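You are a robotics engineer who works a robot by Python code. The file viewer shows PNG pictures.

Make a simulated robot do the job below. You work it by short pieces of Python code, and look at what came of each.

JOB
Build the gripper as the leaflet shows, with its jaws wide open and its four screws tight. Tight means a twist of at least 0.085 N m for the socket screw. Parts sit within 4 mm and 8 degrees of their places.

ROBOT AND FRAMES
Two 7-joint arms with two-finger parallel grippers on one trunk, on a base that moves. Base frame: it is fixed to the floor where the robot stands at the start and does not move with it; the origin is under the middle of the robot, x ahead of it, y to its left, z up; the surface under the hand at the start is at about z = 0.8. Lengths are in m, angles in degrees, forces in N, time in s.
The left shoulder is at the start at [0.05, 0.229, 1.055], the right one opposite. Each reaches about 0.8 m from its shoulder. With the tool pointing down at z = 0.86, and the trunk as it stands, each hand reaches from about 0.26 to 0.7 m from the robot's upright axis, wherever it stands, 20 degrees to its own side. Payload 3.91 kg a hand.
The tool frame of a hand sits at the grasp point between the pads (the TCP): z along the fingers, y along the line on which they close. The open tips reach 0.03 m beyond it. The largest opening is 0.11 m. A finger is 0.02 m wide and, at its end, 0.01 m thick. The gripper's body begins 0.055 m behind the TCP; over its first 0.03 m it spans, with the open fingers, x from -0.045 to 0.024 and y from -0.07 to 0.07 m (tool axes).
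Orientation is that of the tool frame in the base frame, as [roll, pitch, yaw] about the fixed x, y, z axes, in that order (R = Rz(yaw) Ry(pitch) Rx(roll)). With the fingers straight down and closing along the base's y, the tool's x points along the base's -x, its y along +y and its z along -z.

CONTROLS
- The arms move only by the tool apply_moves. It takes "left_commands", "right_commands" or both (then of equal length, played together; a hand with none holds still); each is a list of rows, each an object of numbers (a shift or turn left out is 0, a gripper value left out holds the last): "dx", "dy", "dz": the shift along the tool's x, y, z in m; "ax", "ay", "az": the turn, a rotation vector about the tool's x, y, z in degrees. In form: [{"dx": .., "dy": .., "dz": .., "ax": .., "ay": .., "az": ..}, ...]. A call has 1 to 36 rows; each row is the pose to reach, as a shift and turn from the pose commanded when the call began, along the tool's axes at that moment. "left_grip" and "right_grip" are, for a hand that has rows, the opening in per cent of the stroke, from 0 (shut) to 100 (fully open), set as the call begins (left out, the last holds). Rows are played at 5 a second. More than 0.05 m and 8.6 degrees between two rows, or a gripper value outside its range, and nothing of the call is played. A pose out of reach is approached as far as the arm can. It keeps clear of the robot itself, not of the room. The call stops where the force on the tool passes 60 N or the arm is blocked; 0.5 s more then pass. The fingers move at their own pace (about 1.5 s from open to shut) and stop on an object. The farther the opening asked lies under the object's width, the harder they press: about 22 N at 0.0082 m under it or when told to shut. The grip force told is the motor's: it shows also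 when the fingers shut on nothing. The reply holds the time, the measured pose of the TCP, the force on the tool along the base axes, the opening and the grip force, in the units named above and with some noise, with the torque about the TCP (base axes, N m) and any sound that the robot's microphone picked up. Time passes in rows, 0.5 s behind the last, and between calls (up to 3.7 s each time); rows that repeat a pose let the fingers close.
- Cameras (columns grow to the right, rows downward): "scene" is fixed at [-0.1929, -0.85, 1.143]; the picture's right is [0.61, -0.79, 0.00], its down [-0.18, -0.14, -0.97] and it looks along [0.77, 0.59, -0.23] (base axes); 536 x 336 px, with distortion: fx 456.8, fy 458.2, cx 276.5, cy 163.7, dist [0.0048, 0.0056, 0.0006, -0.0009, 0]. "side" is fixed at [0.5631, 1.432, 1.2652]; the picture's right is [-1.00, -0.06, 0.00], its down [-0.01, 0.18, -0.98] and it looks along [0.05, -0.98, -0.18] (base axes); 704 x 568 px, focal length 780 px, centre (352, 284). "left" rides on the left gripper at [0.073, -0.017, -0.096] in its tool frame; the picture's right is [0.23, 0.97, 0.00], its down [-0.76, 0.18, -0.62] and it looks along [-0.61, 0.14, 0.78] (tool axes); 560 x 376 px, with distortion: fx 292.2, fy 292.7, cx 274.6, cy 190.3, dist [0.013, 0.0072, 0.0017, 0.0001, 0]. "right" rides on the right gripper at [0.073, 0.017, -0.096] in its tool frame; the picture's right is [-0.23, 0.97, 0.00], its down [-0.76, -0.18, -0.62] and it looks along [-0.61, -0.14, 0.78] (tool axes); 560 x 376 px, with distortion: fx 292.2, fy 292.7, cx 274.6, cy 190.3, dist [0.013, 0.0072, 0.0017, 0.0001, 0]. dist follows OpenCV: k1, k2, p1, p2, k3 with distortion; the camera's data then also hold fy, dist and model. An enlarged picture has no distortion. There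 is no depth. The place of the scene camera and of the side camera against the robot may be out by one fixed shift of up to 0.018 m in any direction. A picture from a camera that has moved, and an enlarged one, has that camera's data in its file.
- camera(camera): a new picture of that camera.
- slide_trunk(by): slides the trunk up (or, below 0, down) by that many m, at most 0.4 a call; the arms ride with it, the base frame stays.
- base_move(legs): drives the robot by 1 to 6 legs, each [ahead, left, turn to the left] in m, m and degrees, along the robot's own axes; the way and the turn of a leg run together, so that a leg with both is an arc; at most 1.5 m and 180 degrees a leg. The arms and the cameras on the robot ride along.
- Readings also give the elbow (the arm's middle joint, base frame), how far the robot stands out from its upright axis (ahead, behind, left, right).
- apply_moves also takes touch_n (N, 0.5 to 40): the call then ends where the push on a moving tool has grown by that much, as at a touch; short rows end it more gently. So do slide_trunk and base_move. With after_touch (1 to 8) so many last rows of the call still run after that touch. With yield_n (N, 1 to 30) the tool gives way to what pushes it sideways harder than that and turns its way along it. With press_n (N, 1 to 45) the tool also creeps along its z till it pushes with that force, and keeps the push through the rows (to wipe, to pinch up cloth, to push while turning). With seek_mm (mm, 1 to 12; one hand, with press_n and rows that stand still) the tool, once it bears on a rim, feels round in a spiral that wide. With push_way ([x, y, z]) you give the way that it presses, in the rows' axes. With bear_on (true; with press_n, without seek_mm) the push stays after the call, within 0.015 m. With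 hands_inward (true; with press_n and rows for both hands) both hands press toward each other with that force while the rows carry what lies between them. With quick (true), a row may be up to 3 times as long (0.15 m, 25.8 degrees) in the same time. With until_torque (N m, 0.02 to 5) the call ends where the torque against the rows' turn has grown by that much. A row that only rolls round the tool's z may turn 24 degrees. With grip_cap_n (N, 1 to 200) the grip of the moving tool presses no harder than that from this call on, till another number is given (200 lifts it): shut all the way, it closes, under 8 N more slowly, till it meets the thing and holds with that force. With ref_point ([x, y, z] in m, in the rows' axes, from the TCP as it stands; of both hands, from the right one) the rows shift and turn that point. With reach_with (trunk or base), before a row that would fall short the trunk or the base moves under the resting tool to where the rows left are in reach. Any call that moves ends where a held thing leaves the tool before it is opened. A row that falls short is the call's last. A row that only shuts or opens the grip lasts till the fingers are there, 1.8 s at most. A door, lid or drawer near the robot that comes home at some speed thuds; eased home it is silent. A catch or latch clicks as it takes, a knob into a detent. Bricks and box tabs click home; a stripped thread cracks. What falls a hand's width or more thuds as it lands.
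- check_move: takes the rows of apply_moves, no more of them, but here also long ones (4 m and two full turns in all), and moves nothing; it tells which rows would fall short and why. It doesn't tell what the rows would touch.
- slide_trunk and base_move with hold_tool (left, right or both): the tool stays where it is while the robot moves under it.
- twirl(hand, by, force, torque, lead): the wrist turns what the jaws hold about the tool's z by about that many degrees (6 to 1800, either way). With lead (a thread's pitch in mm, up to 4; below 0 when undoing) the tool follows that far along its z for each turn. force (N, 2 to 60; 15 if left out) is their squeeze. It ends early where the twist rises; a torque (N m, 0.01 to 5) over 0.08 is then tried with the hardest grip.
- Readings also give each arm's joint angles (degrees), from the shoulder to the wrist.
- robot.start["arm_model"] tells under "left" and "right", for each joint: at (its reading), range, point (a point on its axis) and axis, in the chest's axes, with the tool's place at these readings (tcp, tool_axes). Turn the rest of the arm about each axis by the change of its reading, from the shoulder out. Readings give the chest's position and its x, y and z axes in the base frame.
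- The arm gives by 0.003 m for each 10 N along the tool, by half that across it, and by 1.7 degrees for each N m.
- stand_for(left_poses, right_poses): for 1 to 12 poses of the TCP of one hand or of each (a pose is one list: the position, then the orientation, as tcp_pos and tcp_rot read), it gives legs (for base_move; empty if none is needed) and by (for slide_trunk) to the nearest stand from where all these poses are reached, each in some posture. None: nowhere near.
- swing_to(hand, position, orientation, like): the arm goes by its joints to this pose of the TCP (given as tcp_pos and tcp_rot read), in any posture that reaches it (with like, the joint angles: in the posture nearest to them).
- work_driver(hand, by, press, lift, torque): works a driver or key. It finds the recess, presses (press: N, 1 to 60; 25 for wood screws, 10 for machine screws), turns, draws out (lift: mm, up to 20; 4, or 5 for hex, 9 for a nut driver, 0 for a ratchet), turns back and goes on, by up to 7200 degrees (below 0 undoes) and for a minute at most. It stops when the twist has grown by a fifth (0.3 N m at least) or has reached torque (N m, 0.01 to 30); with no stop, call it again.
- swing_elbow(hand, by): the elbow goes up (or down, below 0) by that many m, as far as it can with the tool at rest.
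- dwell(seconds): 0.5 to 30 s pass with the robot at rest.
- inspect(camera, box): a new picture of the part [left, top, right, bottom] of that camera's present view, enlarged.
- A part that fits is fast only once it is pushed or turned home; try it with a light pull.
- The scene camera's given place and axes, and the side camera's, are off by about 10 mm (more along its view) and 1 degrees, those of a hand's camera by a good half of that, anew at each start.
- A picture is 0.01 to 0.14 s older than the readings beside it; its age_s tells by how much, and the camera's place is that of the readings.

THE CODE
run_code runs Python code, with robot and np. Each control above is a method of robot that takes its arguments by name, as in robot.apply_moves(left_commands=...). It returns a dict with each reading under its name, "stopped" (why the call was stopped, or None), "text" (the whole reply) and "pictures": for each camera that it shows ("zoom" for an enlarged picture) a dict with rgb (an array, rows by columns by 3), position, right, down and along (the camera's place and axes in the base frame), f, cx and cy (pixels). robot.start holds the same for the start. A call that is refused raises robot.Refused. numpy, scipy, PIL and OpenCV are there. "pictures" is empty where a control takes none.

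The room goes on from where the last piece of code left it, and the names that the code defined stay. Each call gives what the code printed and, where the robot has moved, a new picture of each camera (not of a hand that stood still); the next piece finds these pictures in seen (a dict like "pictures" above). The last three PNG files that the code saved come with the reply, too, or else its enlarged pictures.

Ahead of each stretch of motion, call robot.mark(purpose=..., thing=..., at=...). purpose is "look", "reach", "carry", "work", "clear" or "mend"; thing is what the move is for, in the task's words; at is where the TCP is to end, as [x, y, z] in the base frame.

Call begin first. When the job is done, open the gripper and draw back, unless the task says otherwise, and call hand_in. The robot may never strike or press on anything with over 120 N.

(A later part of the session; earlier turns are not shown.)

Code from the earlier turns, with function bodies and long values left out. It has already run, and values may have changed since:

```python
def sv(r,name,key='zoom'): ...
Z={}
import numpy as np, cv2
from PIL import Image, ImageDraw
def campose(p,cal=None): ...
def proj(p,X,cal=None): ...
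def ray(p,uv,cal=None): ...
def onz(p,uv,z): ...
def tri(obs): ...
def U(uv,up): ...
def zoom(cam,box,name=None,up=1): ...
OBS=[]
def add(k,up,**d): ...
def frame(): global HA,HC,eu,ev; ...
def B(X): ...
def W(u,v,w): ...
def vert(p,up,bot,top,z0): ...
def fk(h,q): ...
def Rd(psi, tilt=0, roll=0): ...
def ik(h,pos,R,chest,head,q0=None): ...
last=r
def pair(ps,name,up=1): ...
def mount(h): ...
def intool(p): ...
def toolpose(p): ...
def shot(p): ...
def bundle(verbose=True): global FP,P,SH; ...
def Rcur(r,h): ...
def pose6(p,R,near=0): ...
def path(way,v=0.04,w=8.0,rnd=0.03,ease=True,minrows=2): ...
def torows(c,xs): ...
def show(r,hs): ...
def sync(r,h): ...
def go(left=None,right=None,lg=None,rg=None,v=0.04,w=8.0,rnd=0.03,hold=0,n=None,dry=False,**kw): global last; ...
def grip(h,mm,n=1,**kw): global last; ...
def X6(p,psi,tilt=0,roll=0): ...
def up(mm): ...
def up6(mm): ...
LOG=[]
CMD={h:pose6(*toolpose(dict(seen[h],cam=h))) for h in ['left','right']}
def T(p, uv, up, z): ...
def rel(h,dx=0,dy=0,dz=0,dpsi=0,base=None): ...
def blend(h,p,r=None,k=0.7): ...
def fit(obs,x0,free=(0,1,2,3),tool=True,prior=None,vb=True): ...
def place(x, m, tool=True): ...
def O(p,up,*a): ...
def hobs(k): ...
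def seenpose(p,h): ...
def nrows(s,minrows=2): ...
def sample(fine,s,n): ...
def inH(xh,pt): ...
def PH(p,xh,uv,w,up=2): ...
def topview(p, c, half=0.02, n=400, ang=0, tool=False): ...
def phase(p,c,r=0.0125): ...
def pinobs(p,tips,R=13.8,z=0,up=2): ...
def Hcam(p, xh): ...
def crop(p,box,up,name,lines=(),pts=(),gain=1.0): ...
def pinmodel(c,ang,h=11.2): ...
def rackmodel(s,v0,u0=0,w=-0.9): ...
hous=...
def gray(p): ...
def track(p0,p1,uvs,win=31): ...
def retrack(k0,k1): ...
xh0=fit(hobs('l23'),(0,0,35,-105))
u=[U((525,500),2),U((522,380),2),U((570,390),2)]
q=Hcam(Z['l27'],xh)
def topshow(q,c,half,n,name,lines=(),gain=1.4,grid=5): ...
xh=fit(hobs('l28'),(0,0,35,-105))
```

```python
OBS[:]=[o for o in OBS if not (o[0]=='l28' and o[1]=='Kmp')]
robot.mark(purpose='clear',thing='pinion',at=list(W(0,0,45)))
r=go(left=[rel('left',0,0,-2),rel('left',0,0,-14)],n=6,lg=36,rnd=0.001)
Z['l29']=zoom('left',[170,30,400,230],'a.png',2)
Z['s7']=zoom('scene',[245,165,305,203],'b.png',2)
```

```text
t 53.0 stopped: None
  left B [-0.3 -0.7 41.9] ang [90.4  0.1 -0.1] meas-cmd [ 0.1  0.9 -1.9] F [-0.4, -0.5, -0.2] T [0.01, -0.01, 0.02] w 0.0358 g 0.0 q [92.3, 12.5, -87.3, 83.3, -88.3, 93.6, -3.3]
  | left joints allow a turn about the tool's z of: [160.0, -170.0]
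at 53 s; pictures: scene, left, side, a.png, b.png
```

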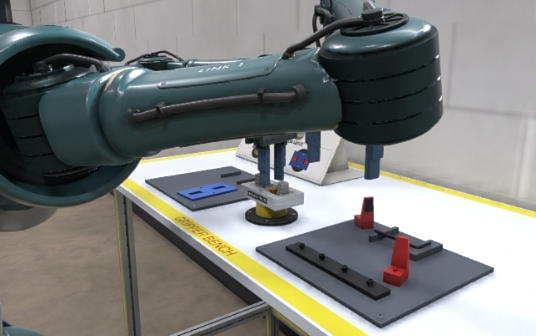

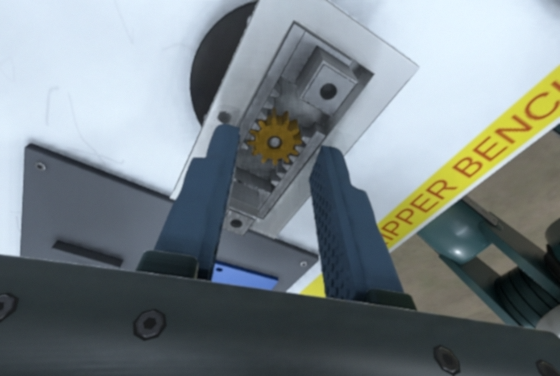

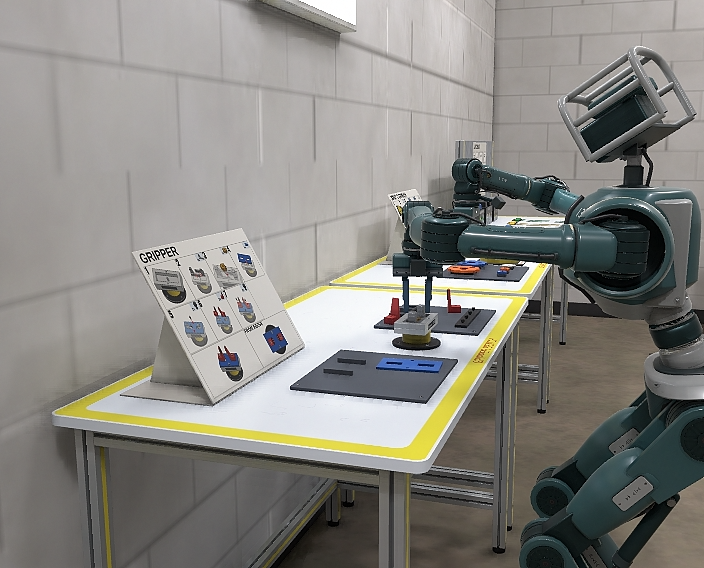

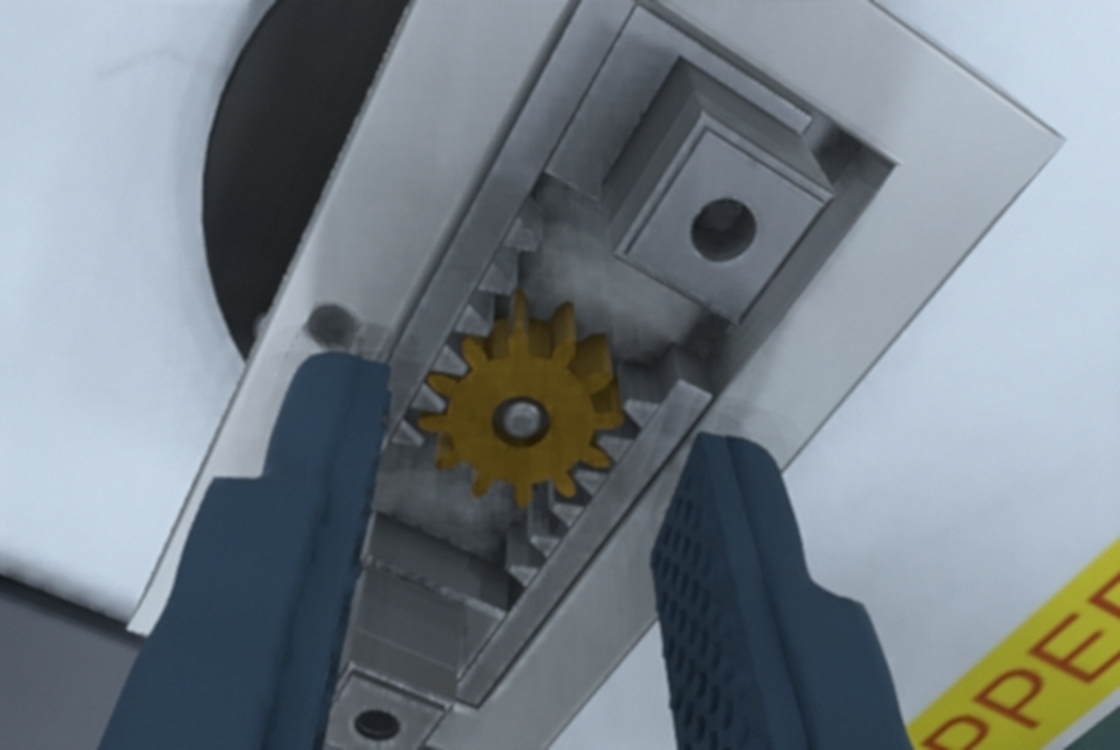

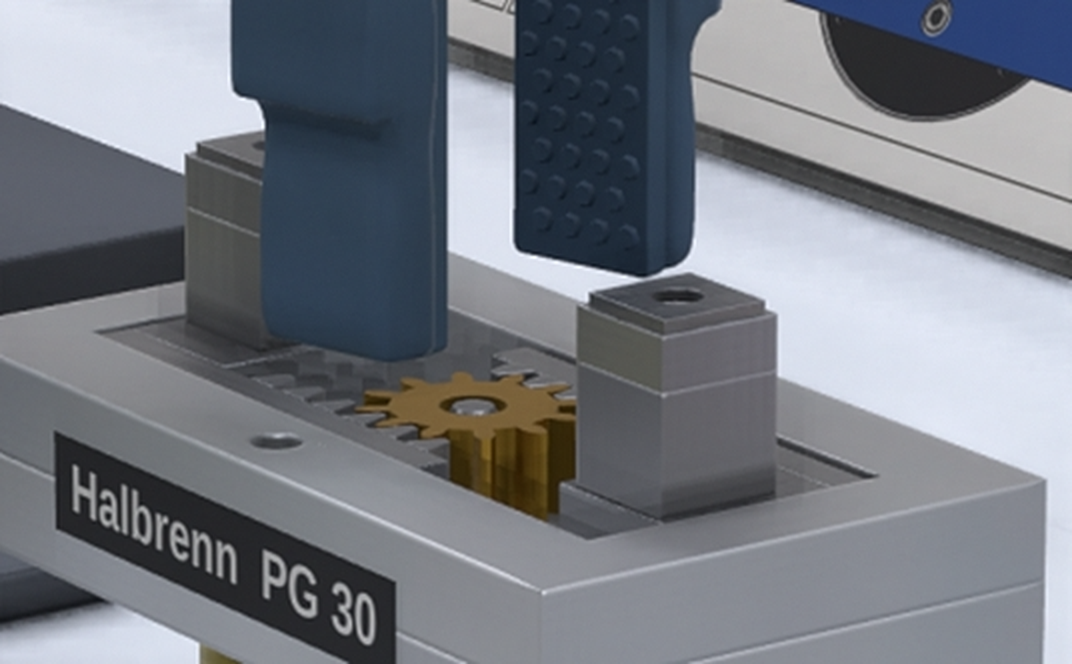

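```python
add('l29',2,Hmm=(1065,138),Kmm=(899,164),hp=(331,325),Hpp=(127,631),Kmp=(475,707),axle=(521,416))
xh=fit(hobs('l29'),(0,0,42,-105)); print('posts',PH(Z['l29'],xh,(724,229),21.8),PH(Z['l29'],xh,(377,724),21.8))
cc=(P['Cmm']+P['Cmp']+P['Cpm']+P['Cpp'])/4; d=P['Cpm']-P['Cmm']+P['Cpp']-P['Cmp']; aC=np.degrees(np.arctan2(d[1],d[0])); print(B(cc),aC)
t=X6(cc+up(29+14),aC); c=CMD['left']
robot.mark(purpose='reach',thing='cover',at=list(t[:3]))
go(left=[c+up6(30),X6(W(-30,150,66),aC+25),t+up6(25),t],rnd=0.025,v=0.04,lg=88)
Z['l30']=zoom('left',[100,0,460,240],'a.png',2)
print('seen-cmd',((seenpose(Z['l30'],'left')-CMD['left'])[:3]*1000).round(1))
```

```text
fit [  -0.8    -0.93   41.76 -106.42    0.      0.  ] res [0.7 0.7 0.1 1.5 1.1 0.7]
posts [ -0.61 -39.51  21.8 ] [-0.26 40.11 21.8 ]
[-39.1 205.2 -48.9] -10.844924293848129
t 57.1 stopped: None
  left B [-40.1 205.1  -9.8] ang [-10.7  -0.1  -0.2] meas-cmd [-1.   0.2 -3.8] F [0.8, 0.1, -0.2] T [0.02, -0.02, -0.01] w 0.0881 g 0.0 q [83.5, 50.1, -85.3, 109.0, -93.8, 90.9, -116.7]
  | left joints allow a turn about the tool's z of: [50.0, -290.0]
seen-cmd [-0.5 -0.3 -2.5]
at 57 s; pictures: scene, left, side, a.png
```

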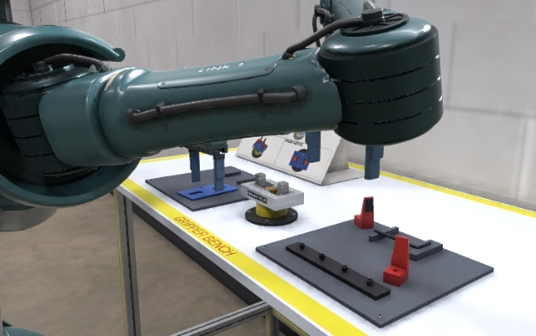

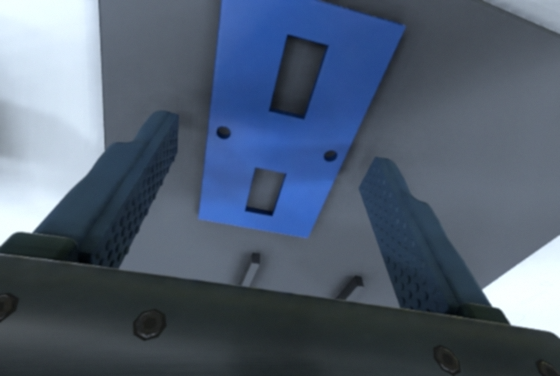

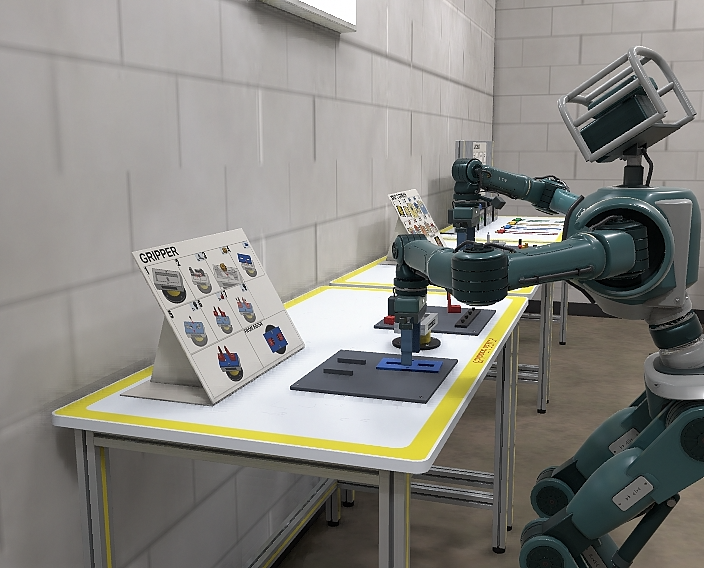

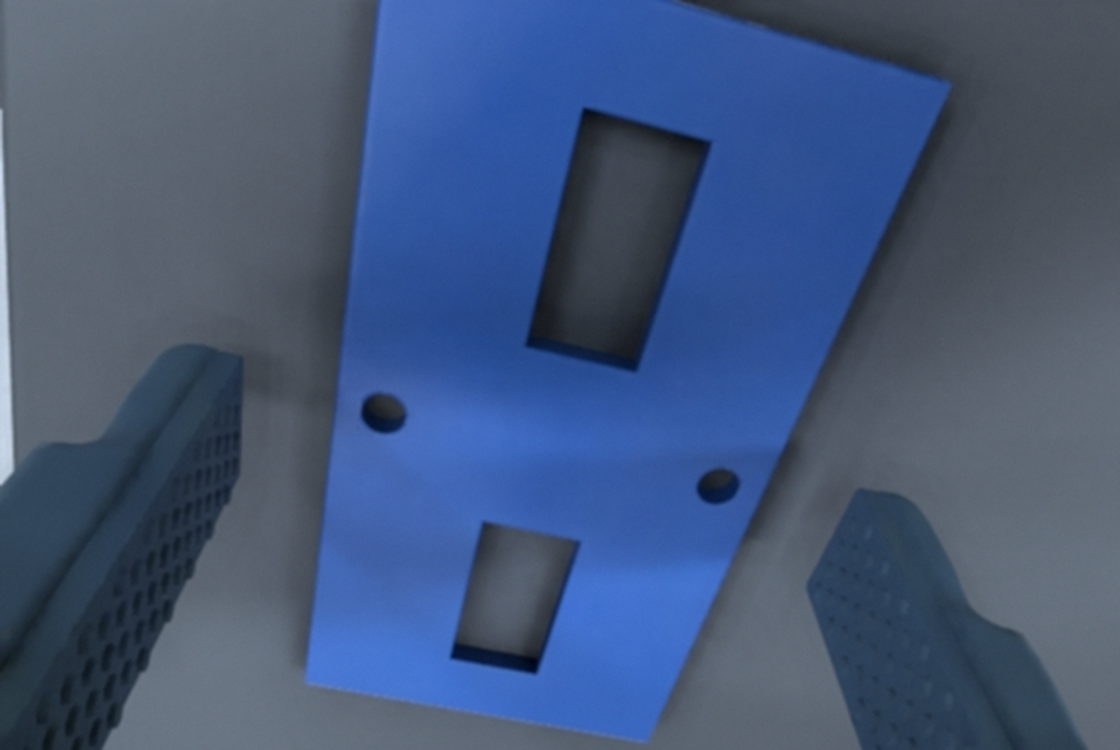

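```python
o=O(Z['l30'],2,(-61.75,34.7,0),(951,85),(61.75,34.7,0),(647,742),(61.75,-34.7,0),(306,684),(0,-27.35,0),(384,413),(0,27.35,0),(718,486))
xc=fit(o,(0,0,41,0)); fit(o,(0,0,41,0),free=range(6))
for uv in [(584,107),(711,141),(637,372),(526,346),(483,521),(580,541),(537,674),(450,659),(362,413),(406,413)]: print(PH(Z['l30'],xc,uv,0),end=' ')
print('\nthick',inH(xc,vert(intool(Z['l30']),2,(450,659),(455,645),xc[2]/1000)[1]*1000))
add('l30',2,Cmp=(951,85),Cpp=(647,742),Cpm=(306,684),cm=(384,413),cp=(718,486))
tp,tR=toolpose(Z['l30']); print(tR.T@(cc-tp)*1000)
```

```text
fit [-0.79  1.12 40.31 -0.32  0.    0.  ] res [0.4 0.5 0.4 0.8 0.3]
fit [-7.800e-01  1.190e+00  4.049e+01 -4.100e-01  1.000e-02 -3.200e-01] res [0.4 0.5 0.3 0.6 0.2]
[-48.65  -8.52  -0.  ] [-48.72   8.25  -0.  ] [-16.12   8.52  -0.  ] [-16.17  -8.53  -0.  ] [15.88 -8.62 -0.  ] [15.96  8.31 -0.  ] [48.45  8.44 -0.  ] [48.6  -8.54 -0.  ] [  0.53 -30.72  -0.  ] [ -1.09 -24.1   -0.  ] 
thick [48.55 -7.93 -4.06]
[-0.483028    0.50118335 40.52002058]
at 57 s; pictures: none, as the robot has not moved
```

```python
CMD['left'][2]-=0.002
t=rel('left',-0.8,1.1,15.0,-0.3)
robot.mark(purpose='reach',thing='cover',at=list(t[:3]))
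r=go(left=[t],v=0.008,touch_n=3)
Z['l31']=zoom('left',[100,0,460,240]); retrack('l30','l31')
x=fit([(Z['l31'],m,uv) for (_,m,_),uv in zip(o,[uv for k,n,uv in OBS if k=='l31'])],(0,0,25,0))
Z['d5']=zoom('side',[375,340,445,385],'a.png',1.4)
```

```text
t 58.4 stopped: None
  left B [-37.8 205.9 -22.9] ang [-11.2  -0.1  -0.3] meas-cmd [ 0.5 -0.6  0.1] F [-0.6, 0.2, 0.1] T [-0.02, 0.05, -0.02] w 0.0881 g 0.1 q [82.0, 50.2, -86.0, 108.4, -95.4, 89.3, -117.7]
  | left joints allow a turn about the tool's z of: [50.0, -290.0]
fit [ 0.99 -0.59 25.6   0.17  0.    0.  ] res [0.4 6.8 0.6 0.9 0.3]
at 58 s; pictures: scene, left, side, a.png
```

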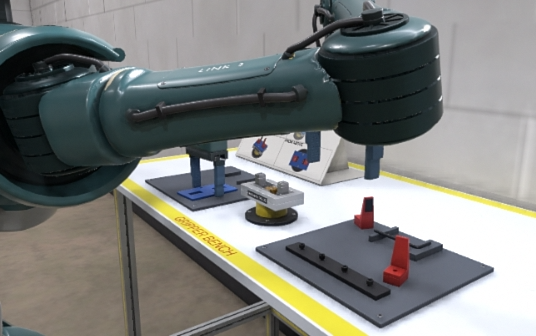

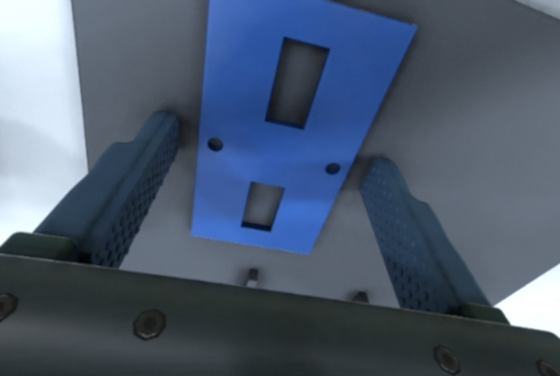

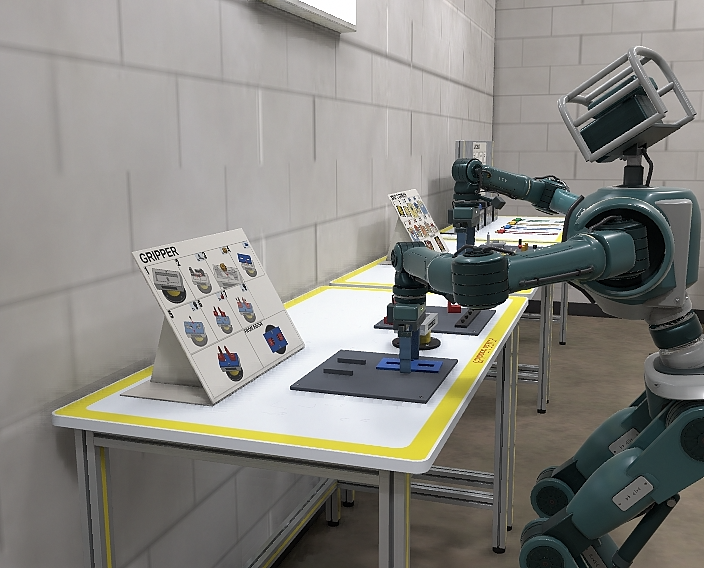

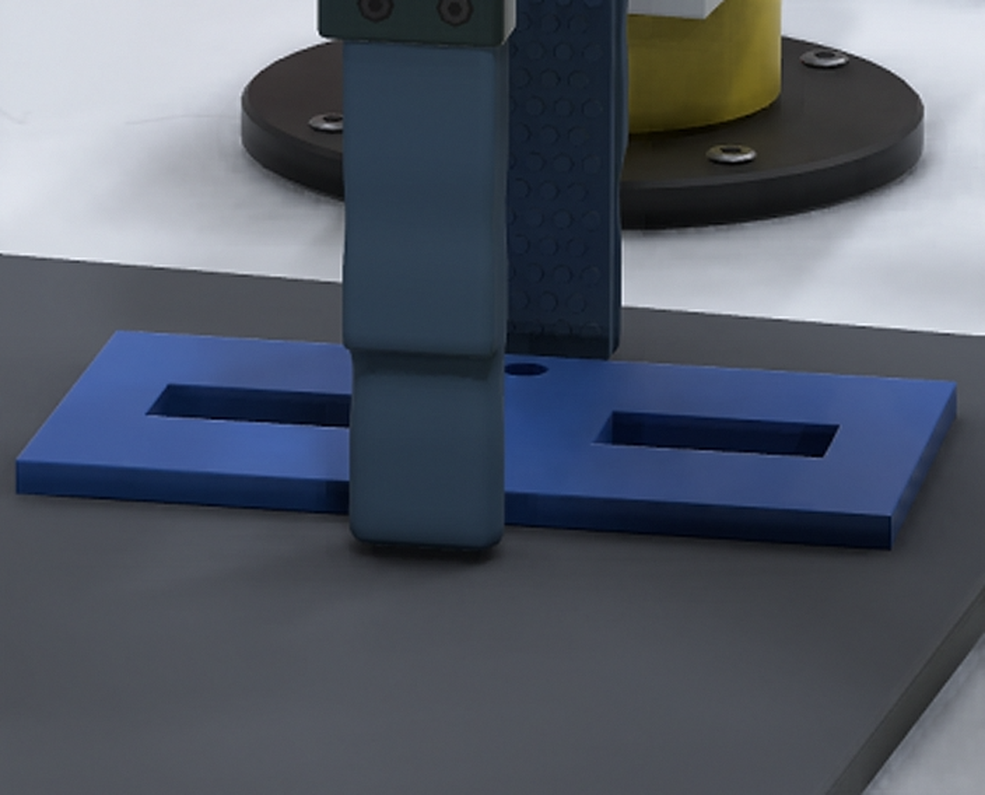

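```python
OBS[:]=[o_ for o_ in OBS if o_[0]!='l31']
go(left=[rel('left',1.0,-0.3,0.6)],n=2,hold=2,lg=0)
Z['l32']=zoom('left',[100,0,460,240])
c=CMD['left']; t=X6(W(0,0,25+5+22+8),HA+90)
robot.mark(purpose='carry',thing='cover',at=list(W(0,0,30)))
if 0.066<last['left_width']<0.071:
    go(left=[c+up6(25),X6(W(-36,190,66),c[3]+12),X6(W(-2,12,76),HA+90),t+up6(10),t],v=0.025,w=7,rnd=0.02)
    Z['l33']=zoom('left',[150,0,450,260],'a.png',2)
    Z['s8']=zoom('scene',[232,155,312,205],'b.png',2)
    print('seen-cmd',((seenpose(Z['l33'],'left')-CMD['left'])[:3]*1000).round(1))
```

```text
t 59.8 stopped: None
  left B [-40.  207.7 -22.7] ang [-11.2  -0.1  -0.3] meas-cmd [-0.2  1.8  0.9] F [-0.3, 0.5, 2.3] T [-0.05, 0.06, -0.05] w 0.0693 g 21.7 q [81.9, 50.2, -86.0, 108.5, -95.4, 89.3, -117.7]
  | left joints allow a turn about the tool's z of: [50.0, -290.0]
t 64.0 stopped: None
  left B [-3.2  0.5 60.4] ang [73.9 -0.1  0.1] meas-cmd [-2.9  1.3  0.4] F [1.2, 0.1, -0.1] T [-0.02, -0.01, 0.0] w 0.0693 g 21.8 q [94.3, 12.8, -85.8, 83.4, -86.3, 95.6, -19.8]
  | left joints allow a turn about the tool's z of: [150.0, -190.0]
seen-cmd [-2.   0.1 -0.2]
at 64 s; pictures: scene, left, side, a.png, b.png
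```

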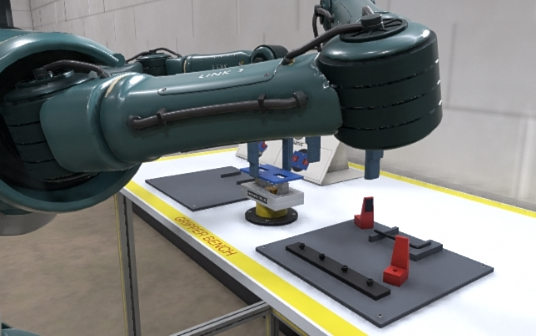

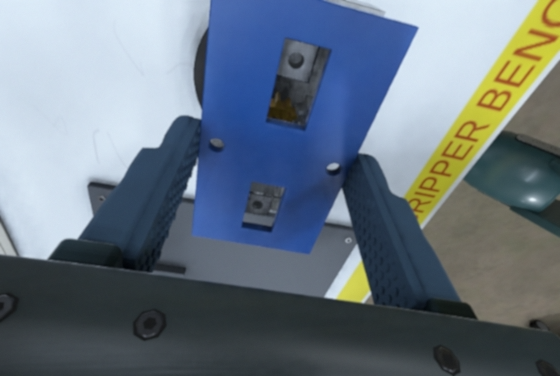

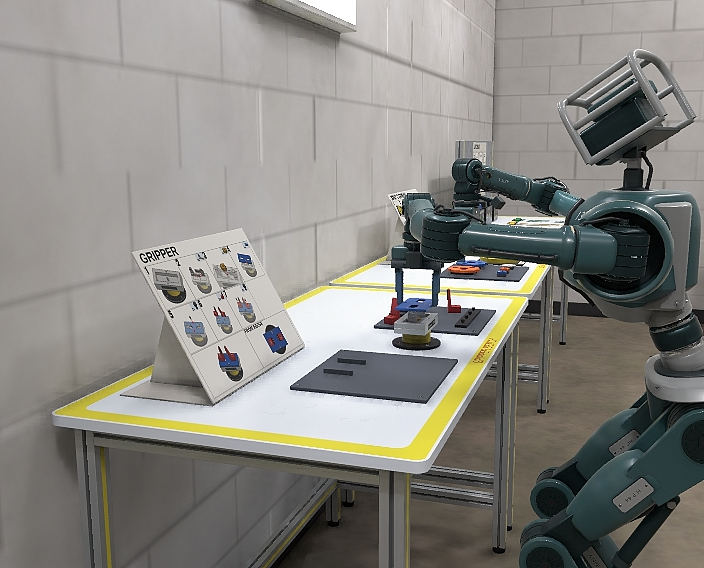

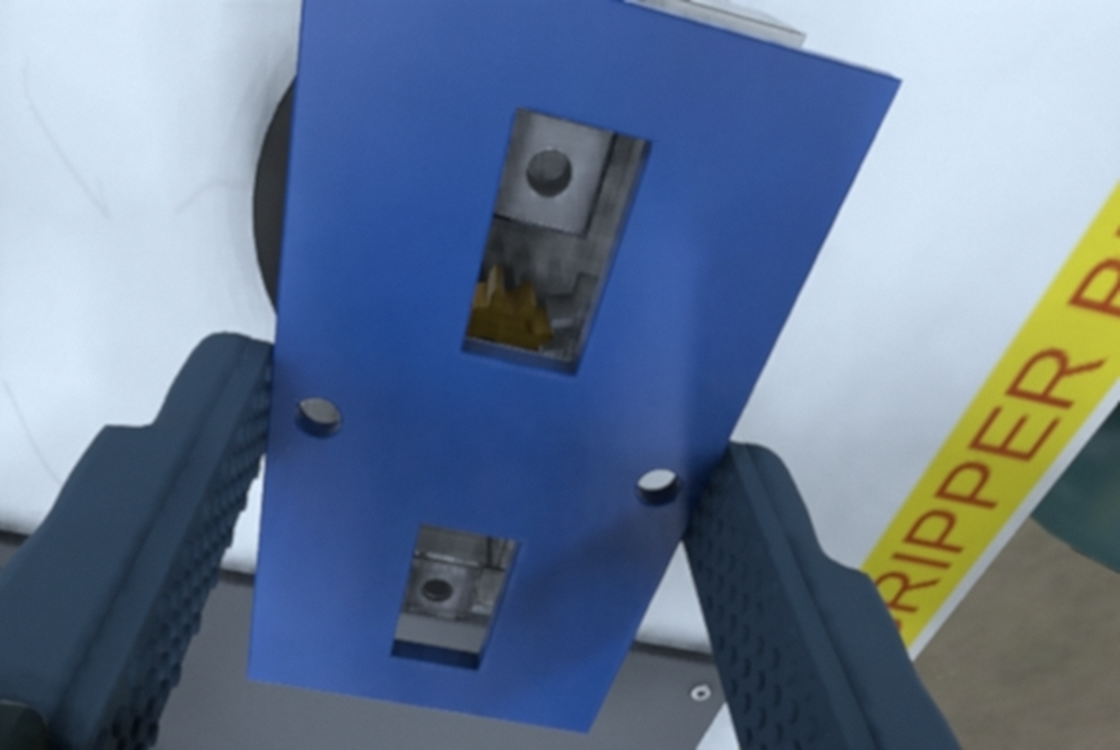

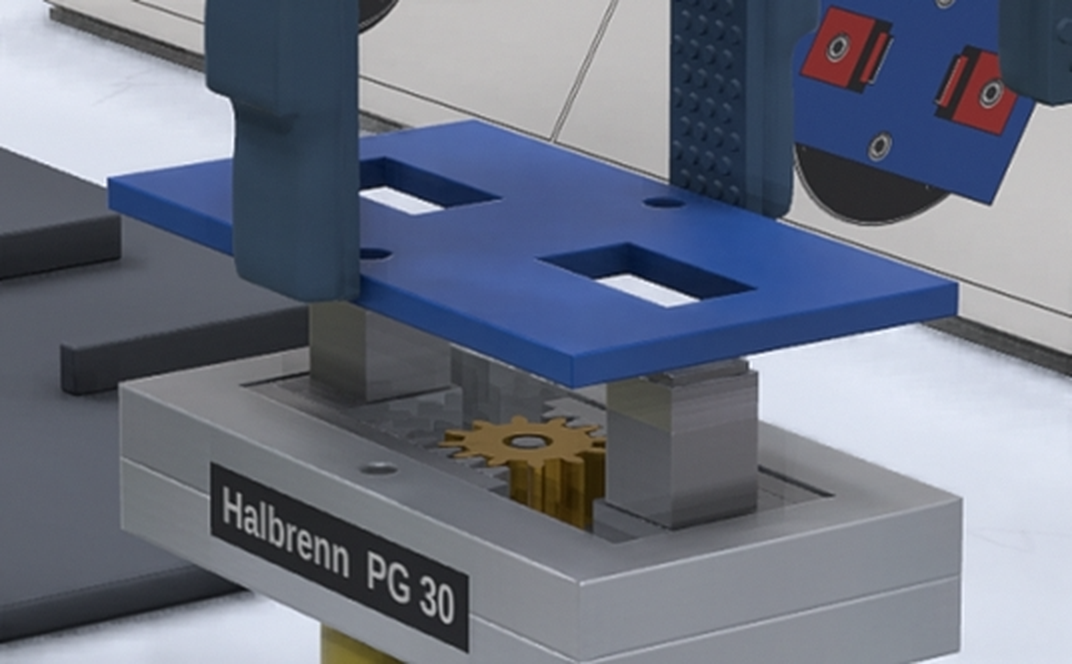

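```python
oc=O(Z['l33'],2,(-61.75,34.7,0),(902,81),(61.75,34.7,0),(587,732),(61.75,-34.7,0),(247,679),(0,-27.35,0),(319,417),(0,27.35,0),(658,487),(-48.6,-8.5,0),(517,107),(-48.6,8.5,0),(652,141),(-16,8.5,0),(576,376),(-16,-8.5,0),(462,351),(16,-8.5,0),(420,523),(16,8.5,0),(520,541),(48.6,8.5,0),(479,669),(48.6,-8.5,0),(391,656))
xc=fit(oc,(0,0,25,0)); fit(oc,(0,0,25,0),free=range(6))
oh=O(Z['l33'],2,(-0.4,-39.7,21.8),(549,172),(-0.1,40.1,21.8),(437,590),(-34.7,-61.7,0),(807,36),B(P['Lmm']),(700,693))
xh=fit(oh,(0,0,60,-90)); print('cover in housing',inH(xh,xc[:3]),xc[3]-xh[3]-90)
# cover in the world from the scene camera alone (model x along v)
ow=O(Z['s8'],2,(61.75,34.7,0),(108,179),(-61.75,34.7,0),(572,356),(-61.75,-34.7,0),(958,283),(61.75,-34.7,0),(474,119),(0,-27.35,0),(664,203),(-48.6,-8.5,0),(757,288),(-16,8.5,0),(537,258),(-16,-8.5,0),(626,242))
Z['d6']=zoom('side',[388,285,448,333],'a.png',1.4)
xw=fit(ow,np.r_[W(0,0,35)*1000,74],tool=False); print(B(xw[:3]/1000),xw[3]-HA-90)
xw=fit(ow,np.r_[W(0,0,inH(xh,xc[:3])[2])*1000,74],free=(0,1,3),tool=False); print(B(xw[:3]/1000),xw[3]-HA-90)
```

```text
fit [ 0.84 -0.18 25.77  0.09  0.    0.  ] res [0.6 0.2 0.5 0.8 0.2 0.7 0.5 0.6 0.3 0.7 0.2 0.7 0.5]
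fit [ 8.400e-01 -1.800e-01  2.577e+01  9.000e-02 -1.000e-02 -0.000e+00] res [0.6 0.2 0.5 0.8 0.2 0.7 0.5 0.6 0.3 0.7 0.2 0.7 0.5]
fit [  0.55  -2.05  58.92 -90.1    0.     0.  ] res [0.7 0.5 0.4 0.3]
cover in housing [-1.88 -0.29 33.15] 0.18848710178362182
fit [ 515.01 -292.17  895.55   74.      0.      0.  ] res [0.4 0.3 1.2 0.6 0.3 1.5 1.3 0.6]
[-1.3  0.6 33.1] -0.021956737237204038
fit [ 514.76 -292.36  895.64   73.99    0.      0.  ] res [0.3 0.3 1.1 0.6 0.4 1.5 1.3 0.6]
[-1.5  0.4 33.2] -0.02783644059046253
at 64 s; pictures: a.png
```

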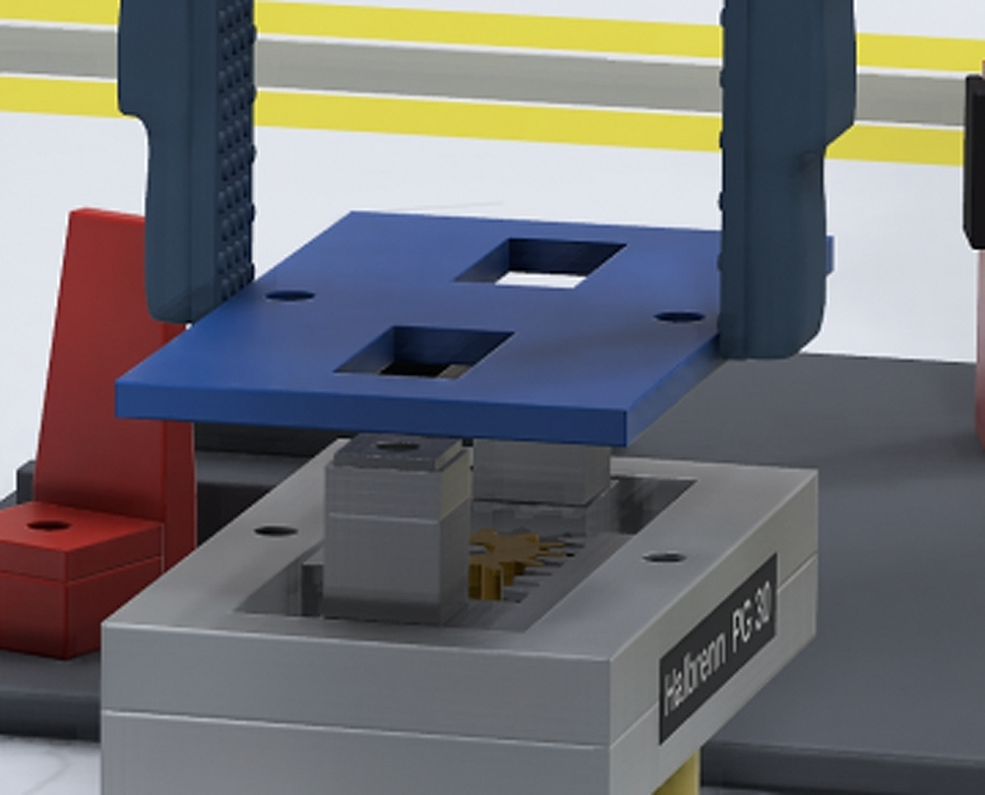

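```python
r=go(left=[rel('left',0,-1.65,3,-0.05),rel('left',0,-1.65,29.2,-0.05)],v=0.004,rnd=0.002,touch_n=3)
Z['l34']=zoom('left',[150,0,450,260],'a.png',2)
Z['s9']=zoom('scene',[232,155,312,205],'b.png',2)
```

```text
t 65.8 stopped: stopped in row 6 (left hand): the force on the tool changed by as much as was asked; the commanded pose now lies on the row's line, as far along as the tool got
  left B [ 1.4 -0.9 52.2] ang [73.9 -0.1  0.1] meas-cmd [-0.5 -0.8 21.4] F [-0.2, -0.1, -0.4] T [0.02, 0.03, 0.03] w 0.0693 g 21.9 q [93.7, 12.5, -86.1, 82.5, -86.9, 95.0, -20.5]
  | left joints allow a turn about the tool's z of: [150.0, -190.0] / stopped in row 6 (left hand): the force on the tool changed by as much as was asked; the commanded pose now lies on the row's line, as far along as the tool got
at 66 s; pictures: scene, left, side, a.png, b.png
```

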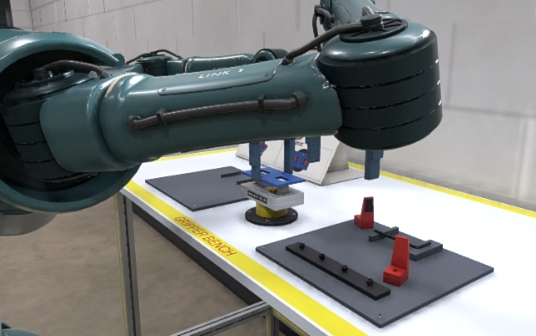

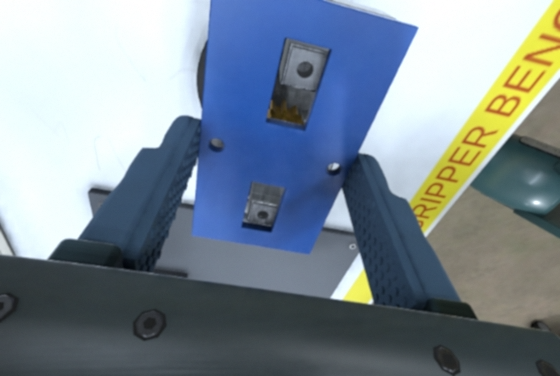

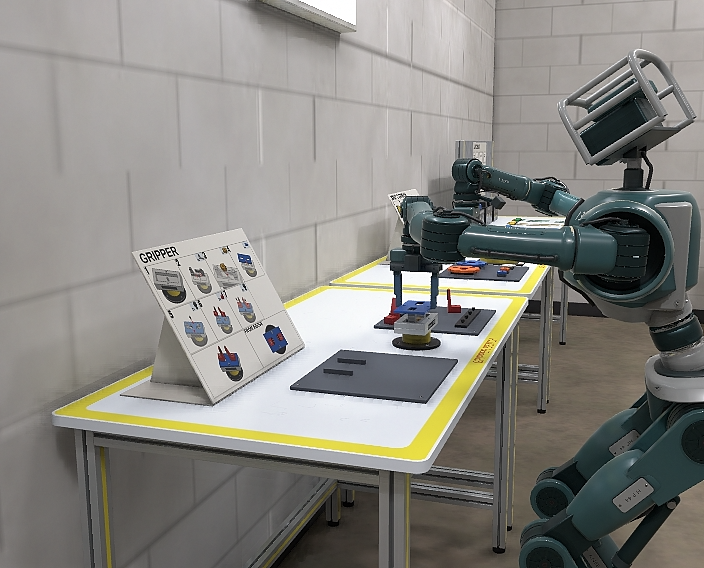

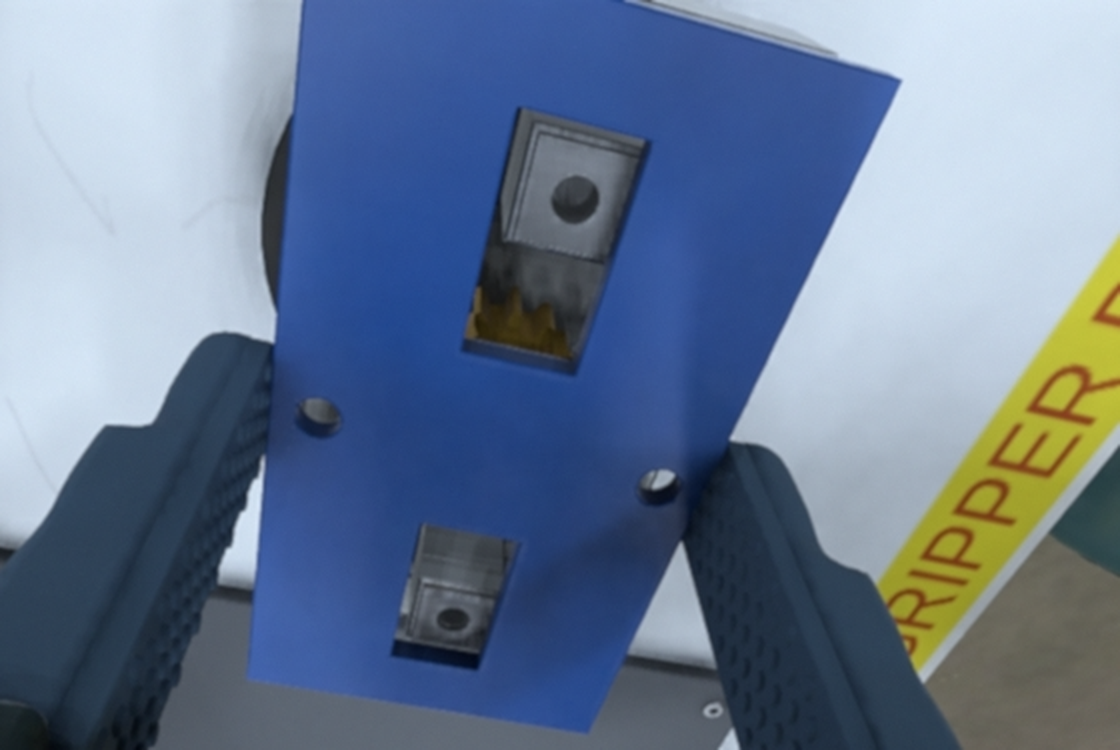

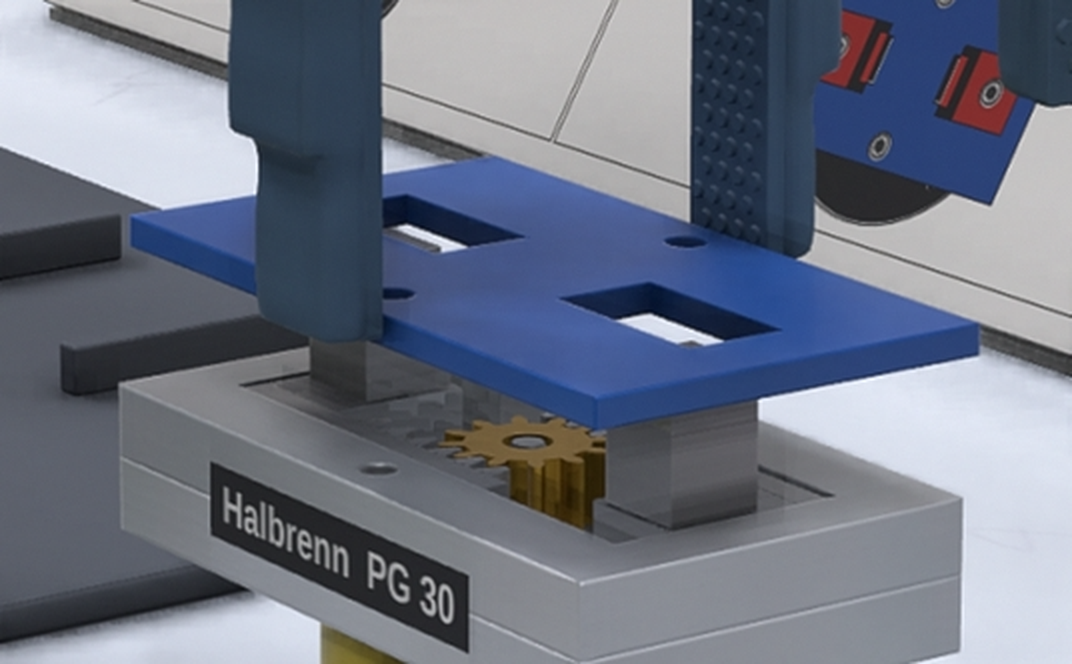

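```python
oh=O(Z['l34'],2,(-0.4,-39.7,21.8),(575,199),(-0.1,40.1,21.8),(452,619),(-34.7,-61.7,0),(839,54),B(P['Lmm']),(713,711))
xh=fit(oh,(0,0,52,-90)); print('cover in housing',inH(xh,xc[:3]),xc[3]-xh[3]-90)
ow=O(Z['s9'],2,(61.75,34.7,0),(131,216),(-61.75,34.7,0),(597,398),(-61.75,-34.7,0),(979,324),(61.75,-34.7,0),(496,156),(0,-27.35,0),(685,242),(-48.6,-8.5,0),(781,329),(-16,8.5,0),(560,299),(-16,-8.5,0),(649,282))
xw=fit(ow,np.r_[W(0,0,27)*1000,74],tool=False); print(B(xw[:3]/1000),xw[3]-HA-90)
print('posts in cover frame',PH(Z['l34'],xc,(575,199),-5),PH(Z['l34'],xc,(452,619),-5))
```

```text
fit [ -0.18   1.38  52.25 -89.99   0.     0.  ] res [0.1 0.4 0.1 0.6]
cover in housing [ 1.55 -1.02 26.48] 0.07607608789656695
fit [ 518.36 -293.93  888.97   74.      0.      0.  ] res [0.6 0.5 1.  0.7 0.7 0.9 1.  0.4]
[ 2.4 -0.1 26.5] -0.019789426322759596
posts in cover frame [-38.58   2.03  -5.  ] [41.28  1.73 -5.  ]
at 66 s; pictures: none, as the robot has not moved
```

```python
r=go(left=[rel('left',-1.0,1.9,-0.2)],n=3)
def covcheck(k0,k1):
    global oh
    Z[k1]=zoom('left',[150,0,450,260]); b=track(Z[k0],Z[k1],[uv for _,_,uv in oh],13)
    oh=[(Z[k1],m,uv) for (_,m,_),uv in zip(oh,b)]
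    xh=fit(oh,(0,0,52,-90)); print('cover in housing',inH(xh,xc[:3]),xc[3]-xh[3]-90); return xh
xh=covcheck('l34','l35')
pair([zoom('left',[255,25,355,115]),zoom('left',[215,165,315,245])],'a.png')
```

```text
t 66.5 stopped: None
  left B [ 1.5  1.2 53.7] ang [73.9 -0.1  0.1] meas-cmd [2.2 0.5 1.3] F [0.3, -0.5, -1.1] T [-0.02, -0.01, 0.02] w 0.0693 g 21.3 q [93.6, 12.7, -86.2, 82.9, -86.9, 95.0, -20.3]
  | left joints allow a turn about the tool's z of: [150.0, -190.0]
fit [  0.2    0.69  52.29 -90.09   0.     0.  ] res [1.7 0.4 1.6 0.6]
cover in housing [ 0.86 -0.64 26.52] 0.17876437900449105
at 67 s; pictures: scene, side, a.png
```

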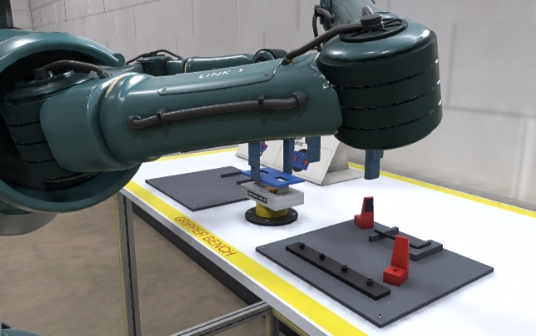

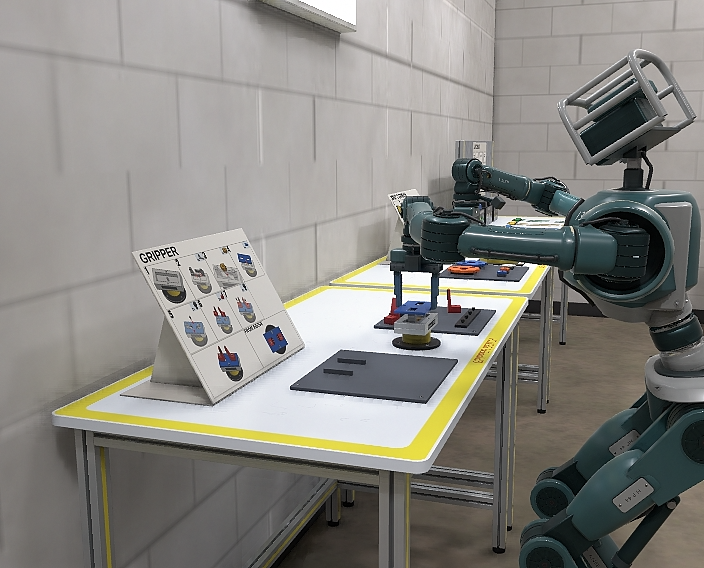

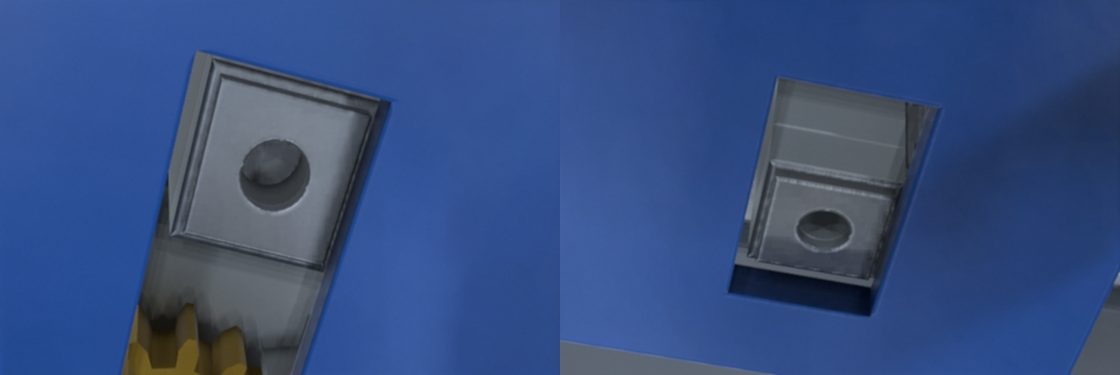

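```python
def rows(h,lst,**kw):
    global last
    X=[rel(h,*d) for d in lst]; r=robot.apply_moves(**{h+'_commands':torows(CMD[h],X)},**kw); last=r; LOG.append(r['text']); CMD[h]=X[-1].copy(); show(r,[h])
    if r['stopped'] or 'press_n' in kw: sync(r,h)
    return r
r=rows('left',[(0,0.1,z) for z in (0.3,0.7,1.2,1.8,2.6,4,7,11,15,18,20.5,22,22.8)],touch_n=3)
Z['l36']=zoom('left',[150,0,450,260],'a.png',2)
Z['s10']=zoom('scene',[232,165,312,215],'b.png',2)
```

```text
t 69.9 stopped: stopped in row 13 (left hand): the force on the tool changed by as much as was asked; the commanded pose now lies on the row's line, as far along as the tool got
  left B [-0.5  3.1 31.7] ang [73.9 -0.1  0.1] meas-cmd [1.  2.9 2.1] F [-0.3, -0.1, 1.3] T [-0.03, -0.02, -0.02] w 0.0693 g 21.5 q [91.7, 13.4, -87.4, 84.1, -88.6, 93.0, -19.9]
  | left joints allow a turn about the tool's z of: [150.0, -190.0] / stopped in row 13 (left hand): the force on the tool changed by as much as was asked; the commanded pose now lies on the row's line, as far along as the tool got
at 70 s; pictures: scene, left, side, a.png, b.png
```

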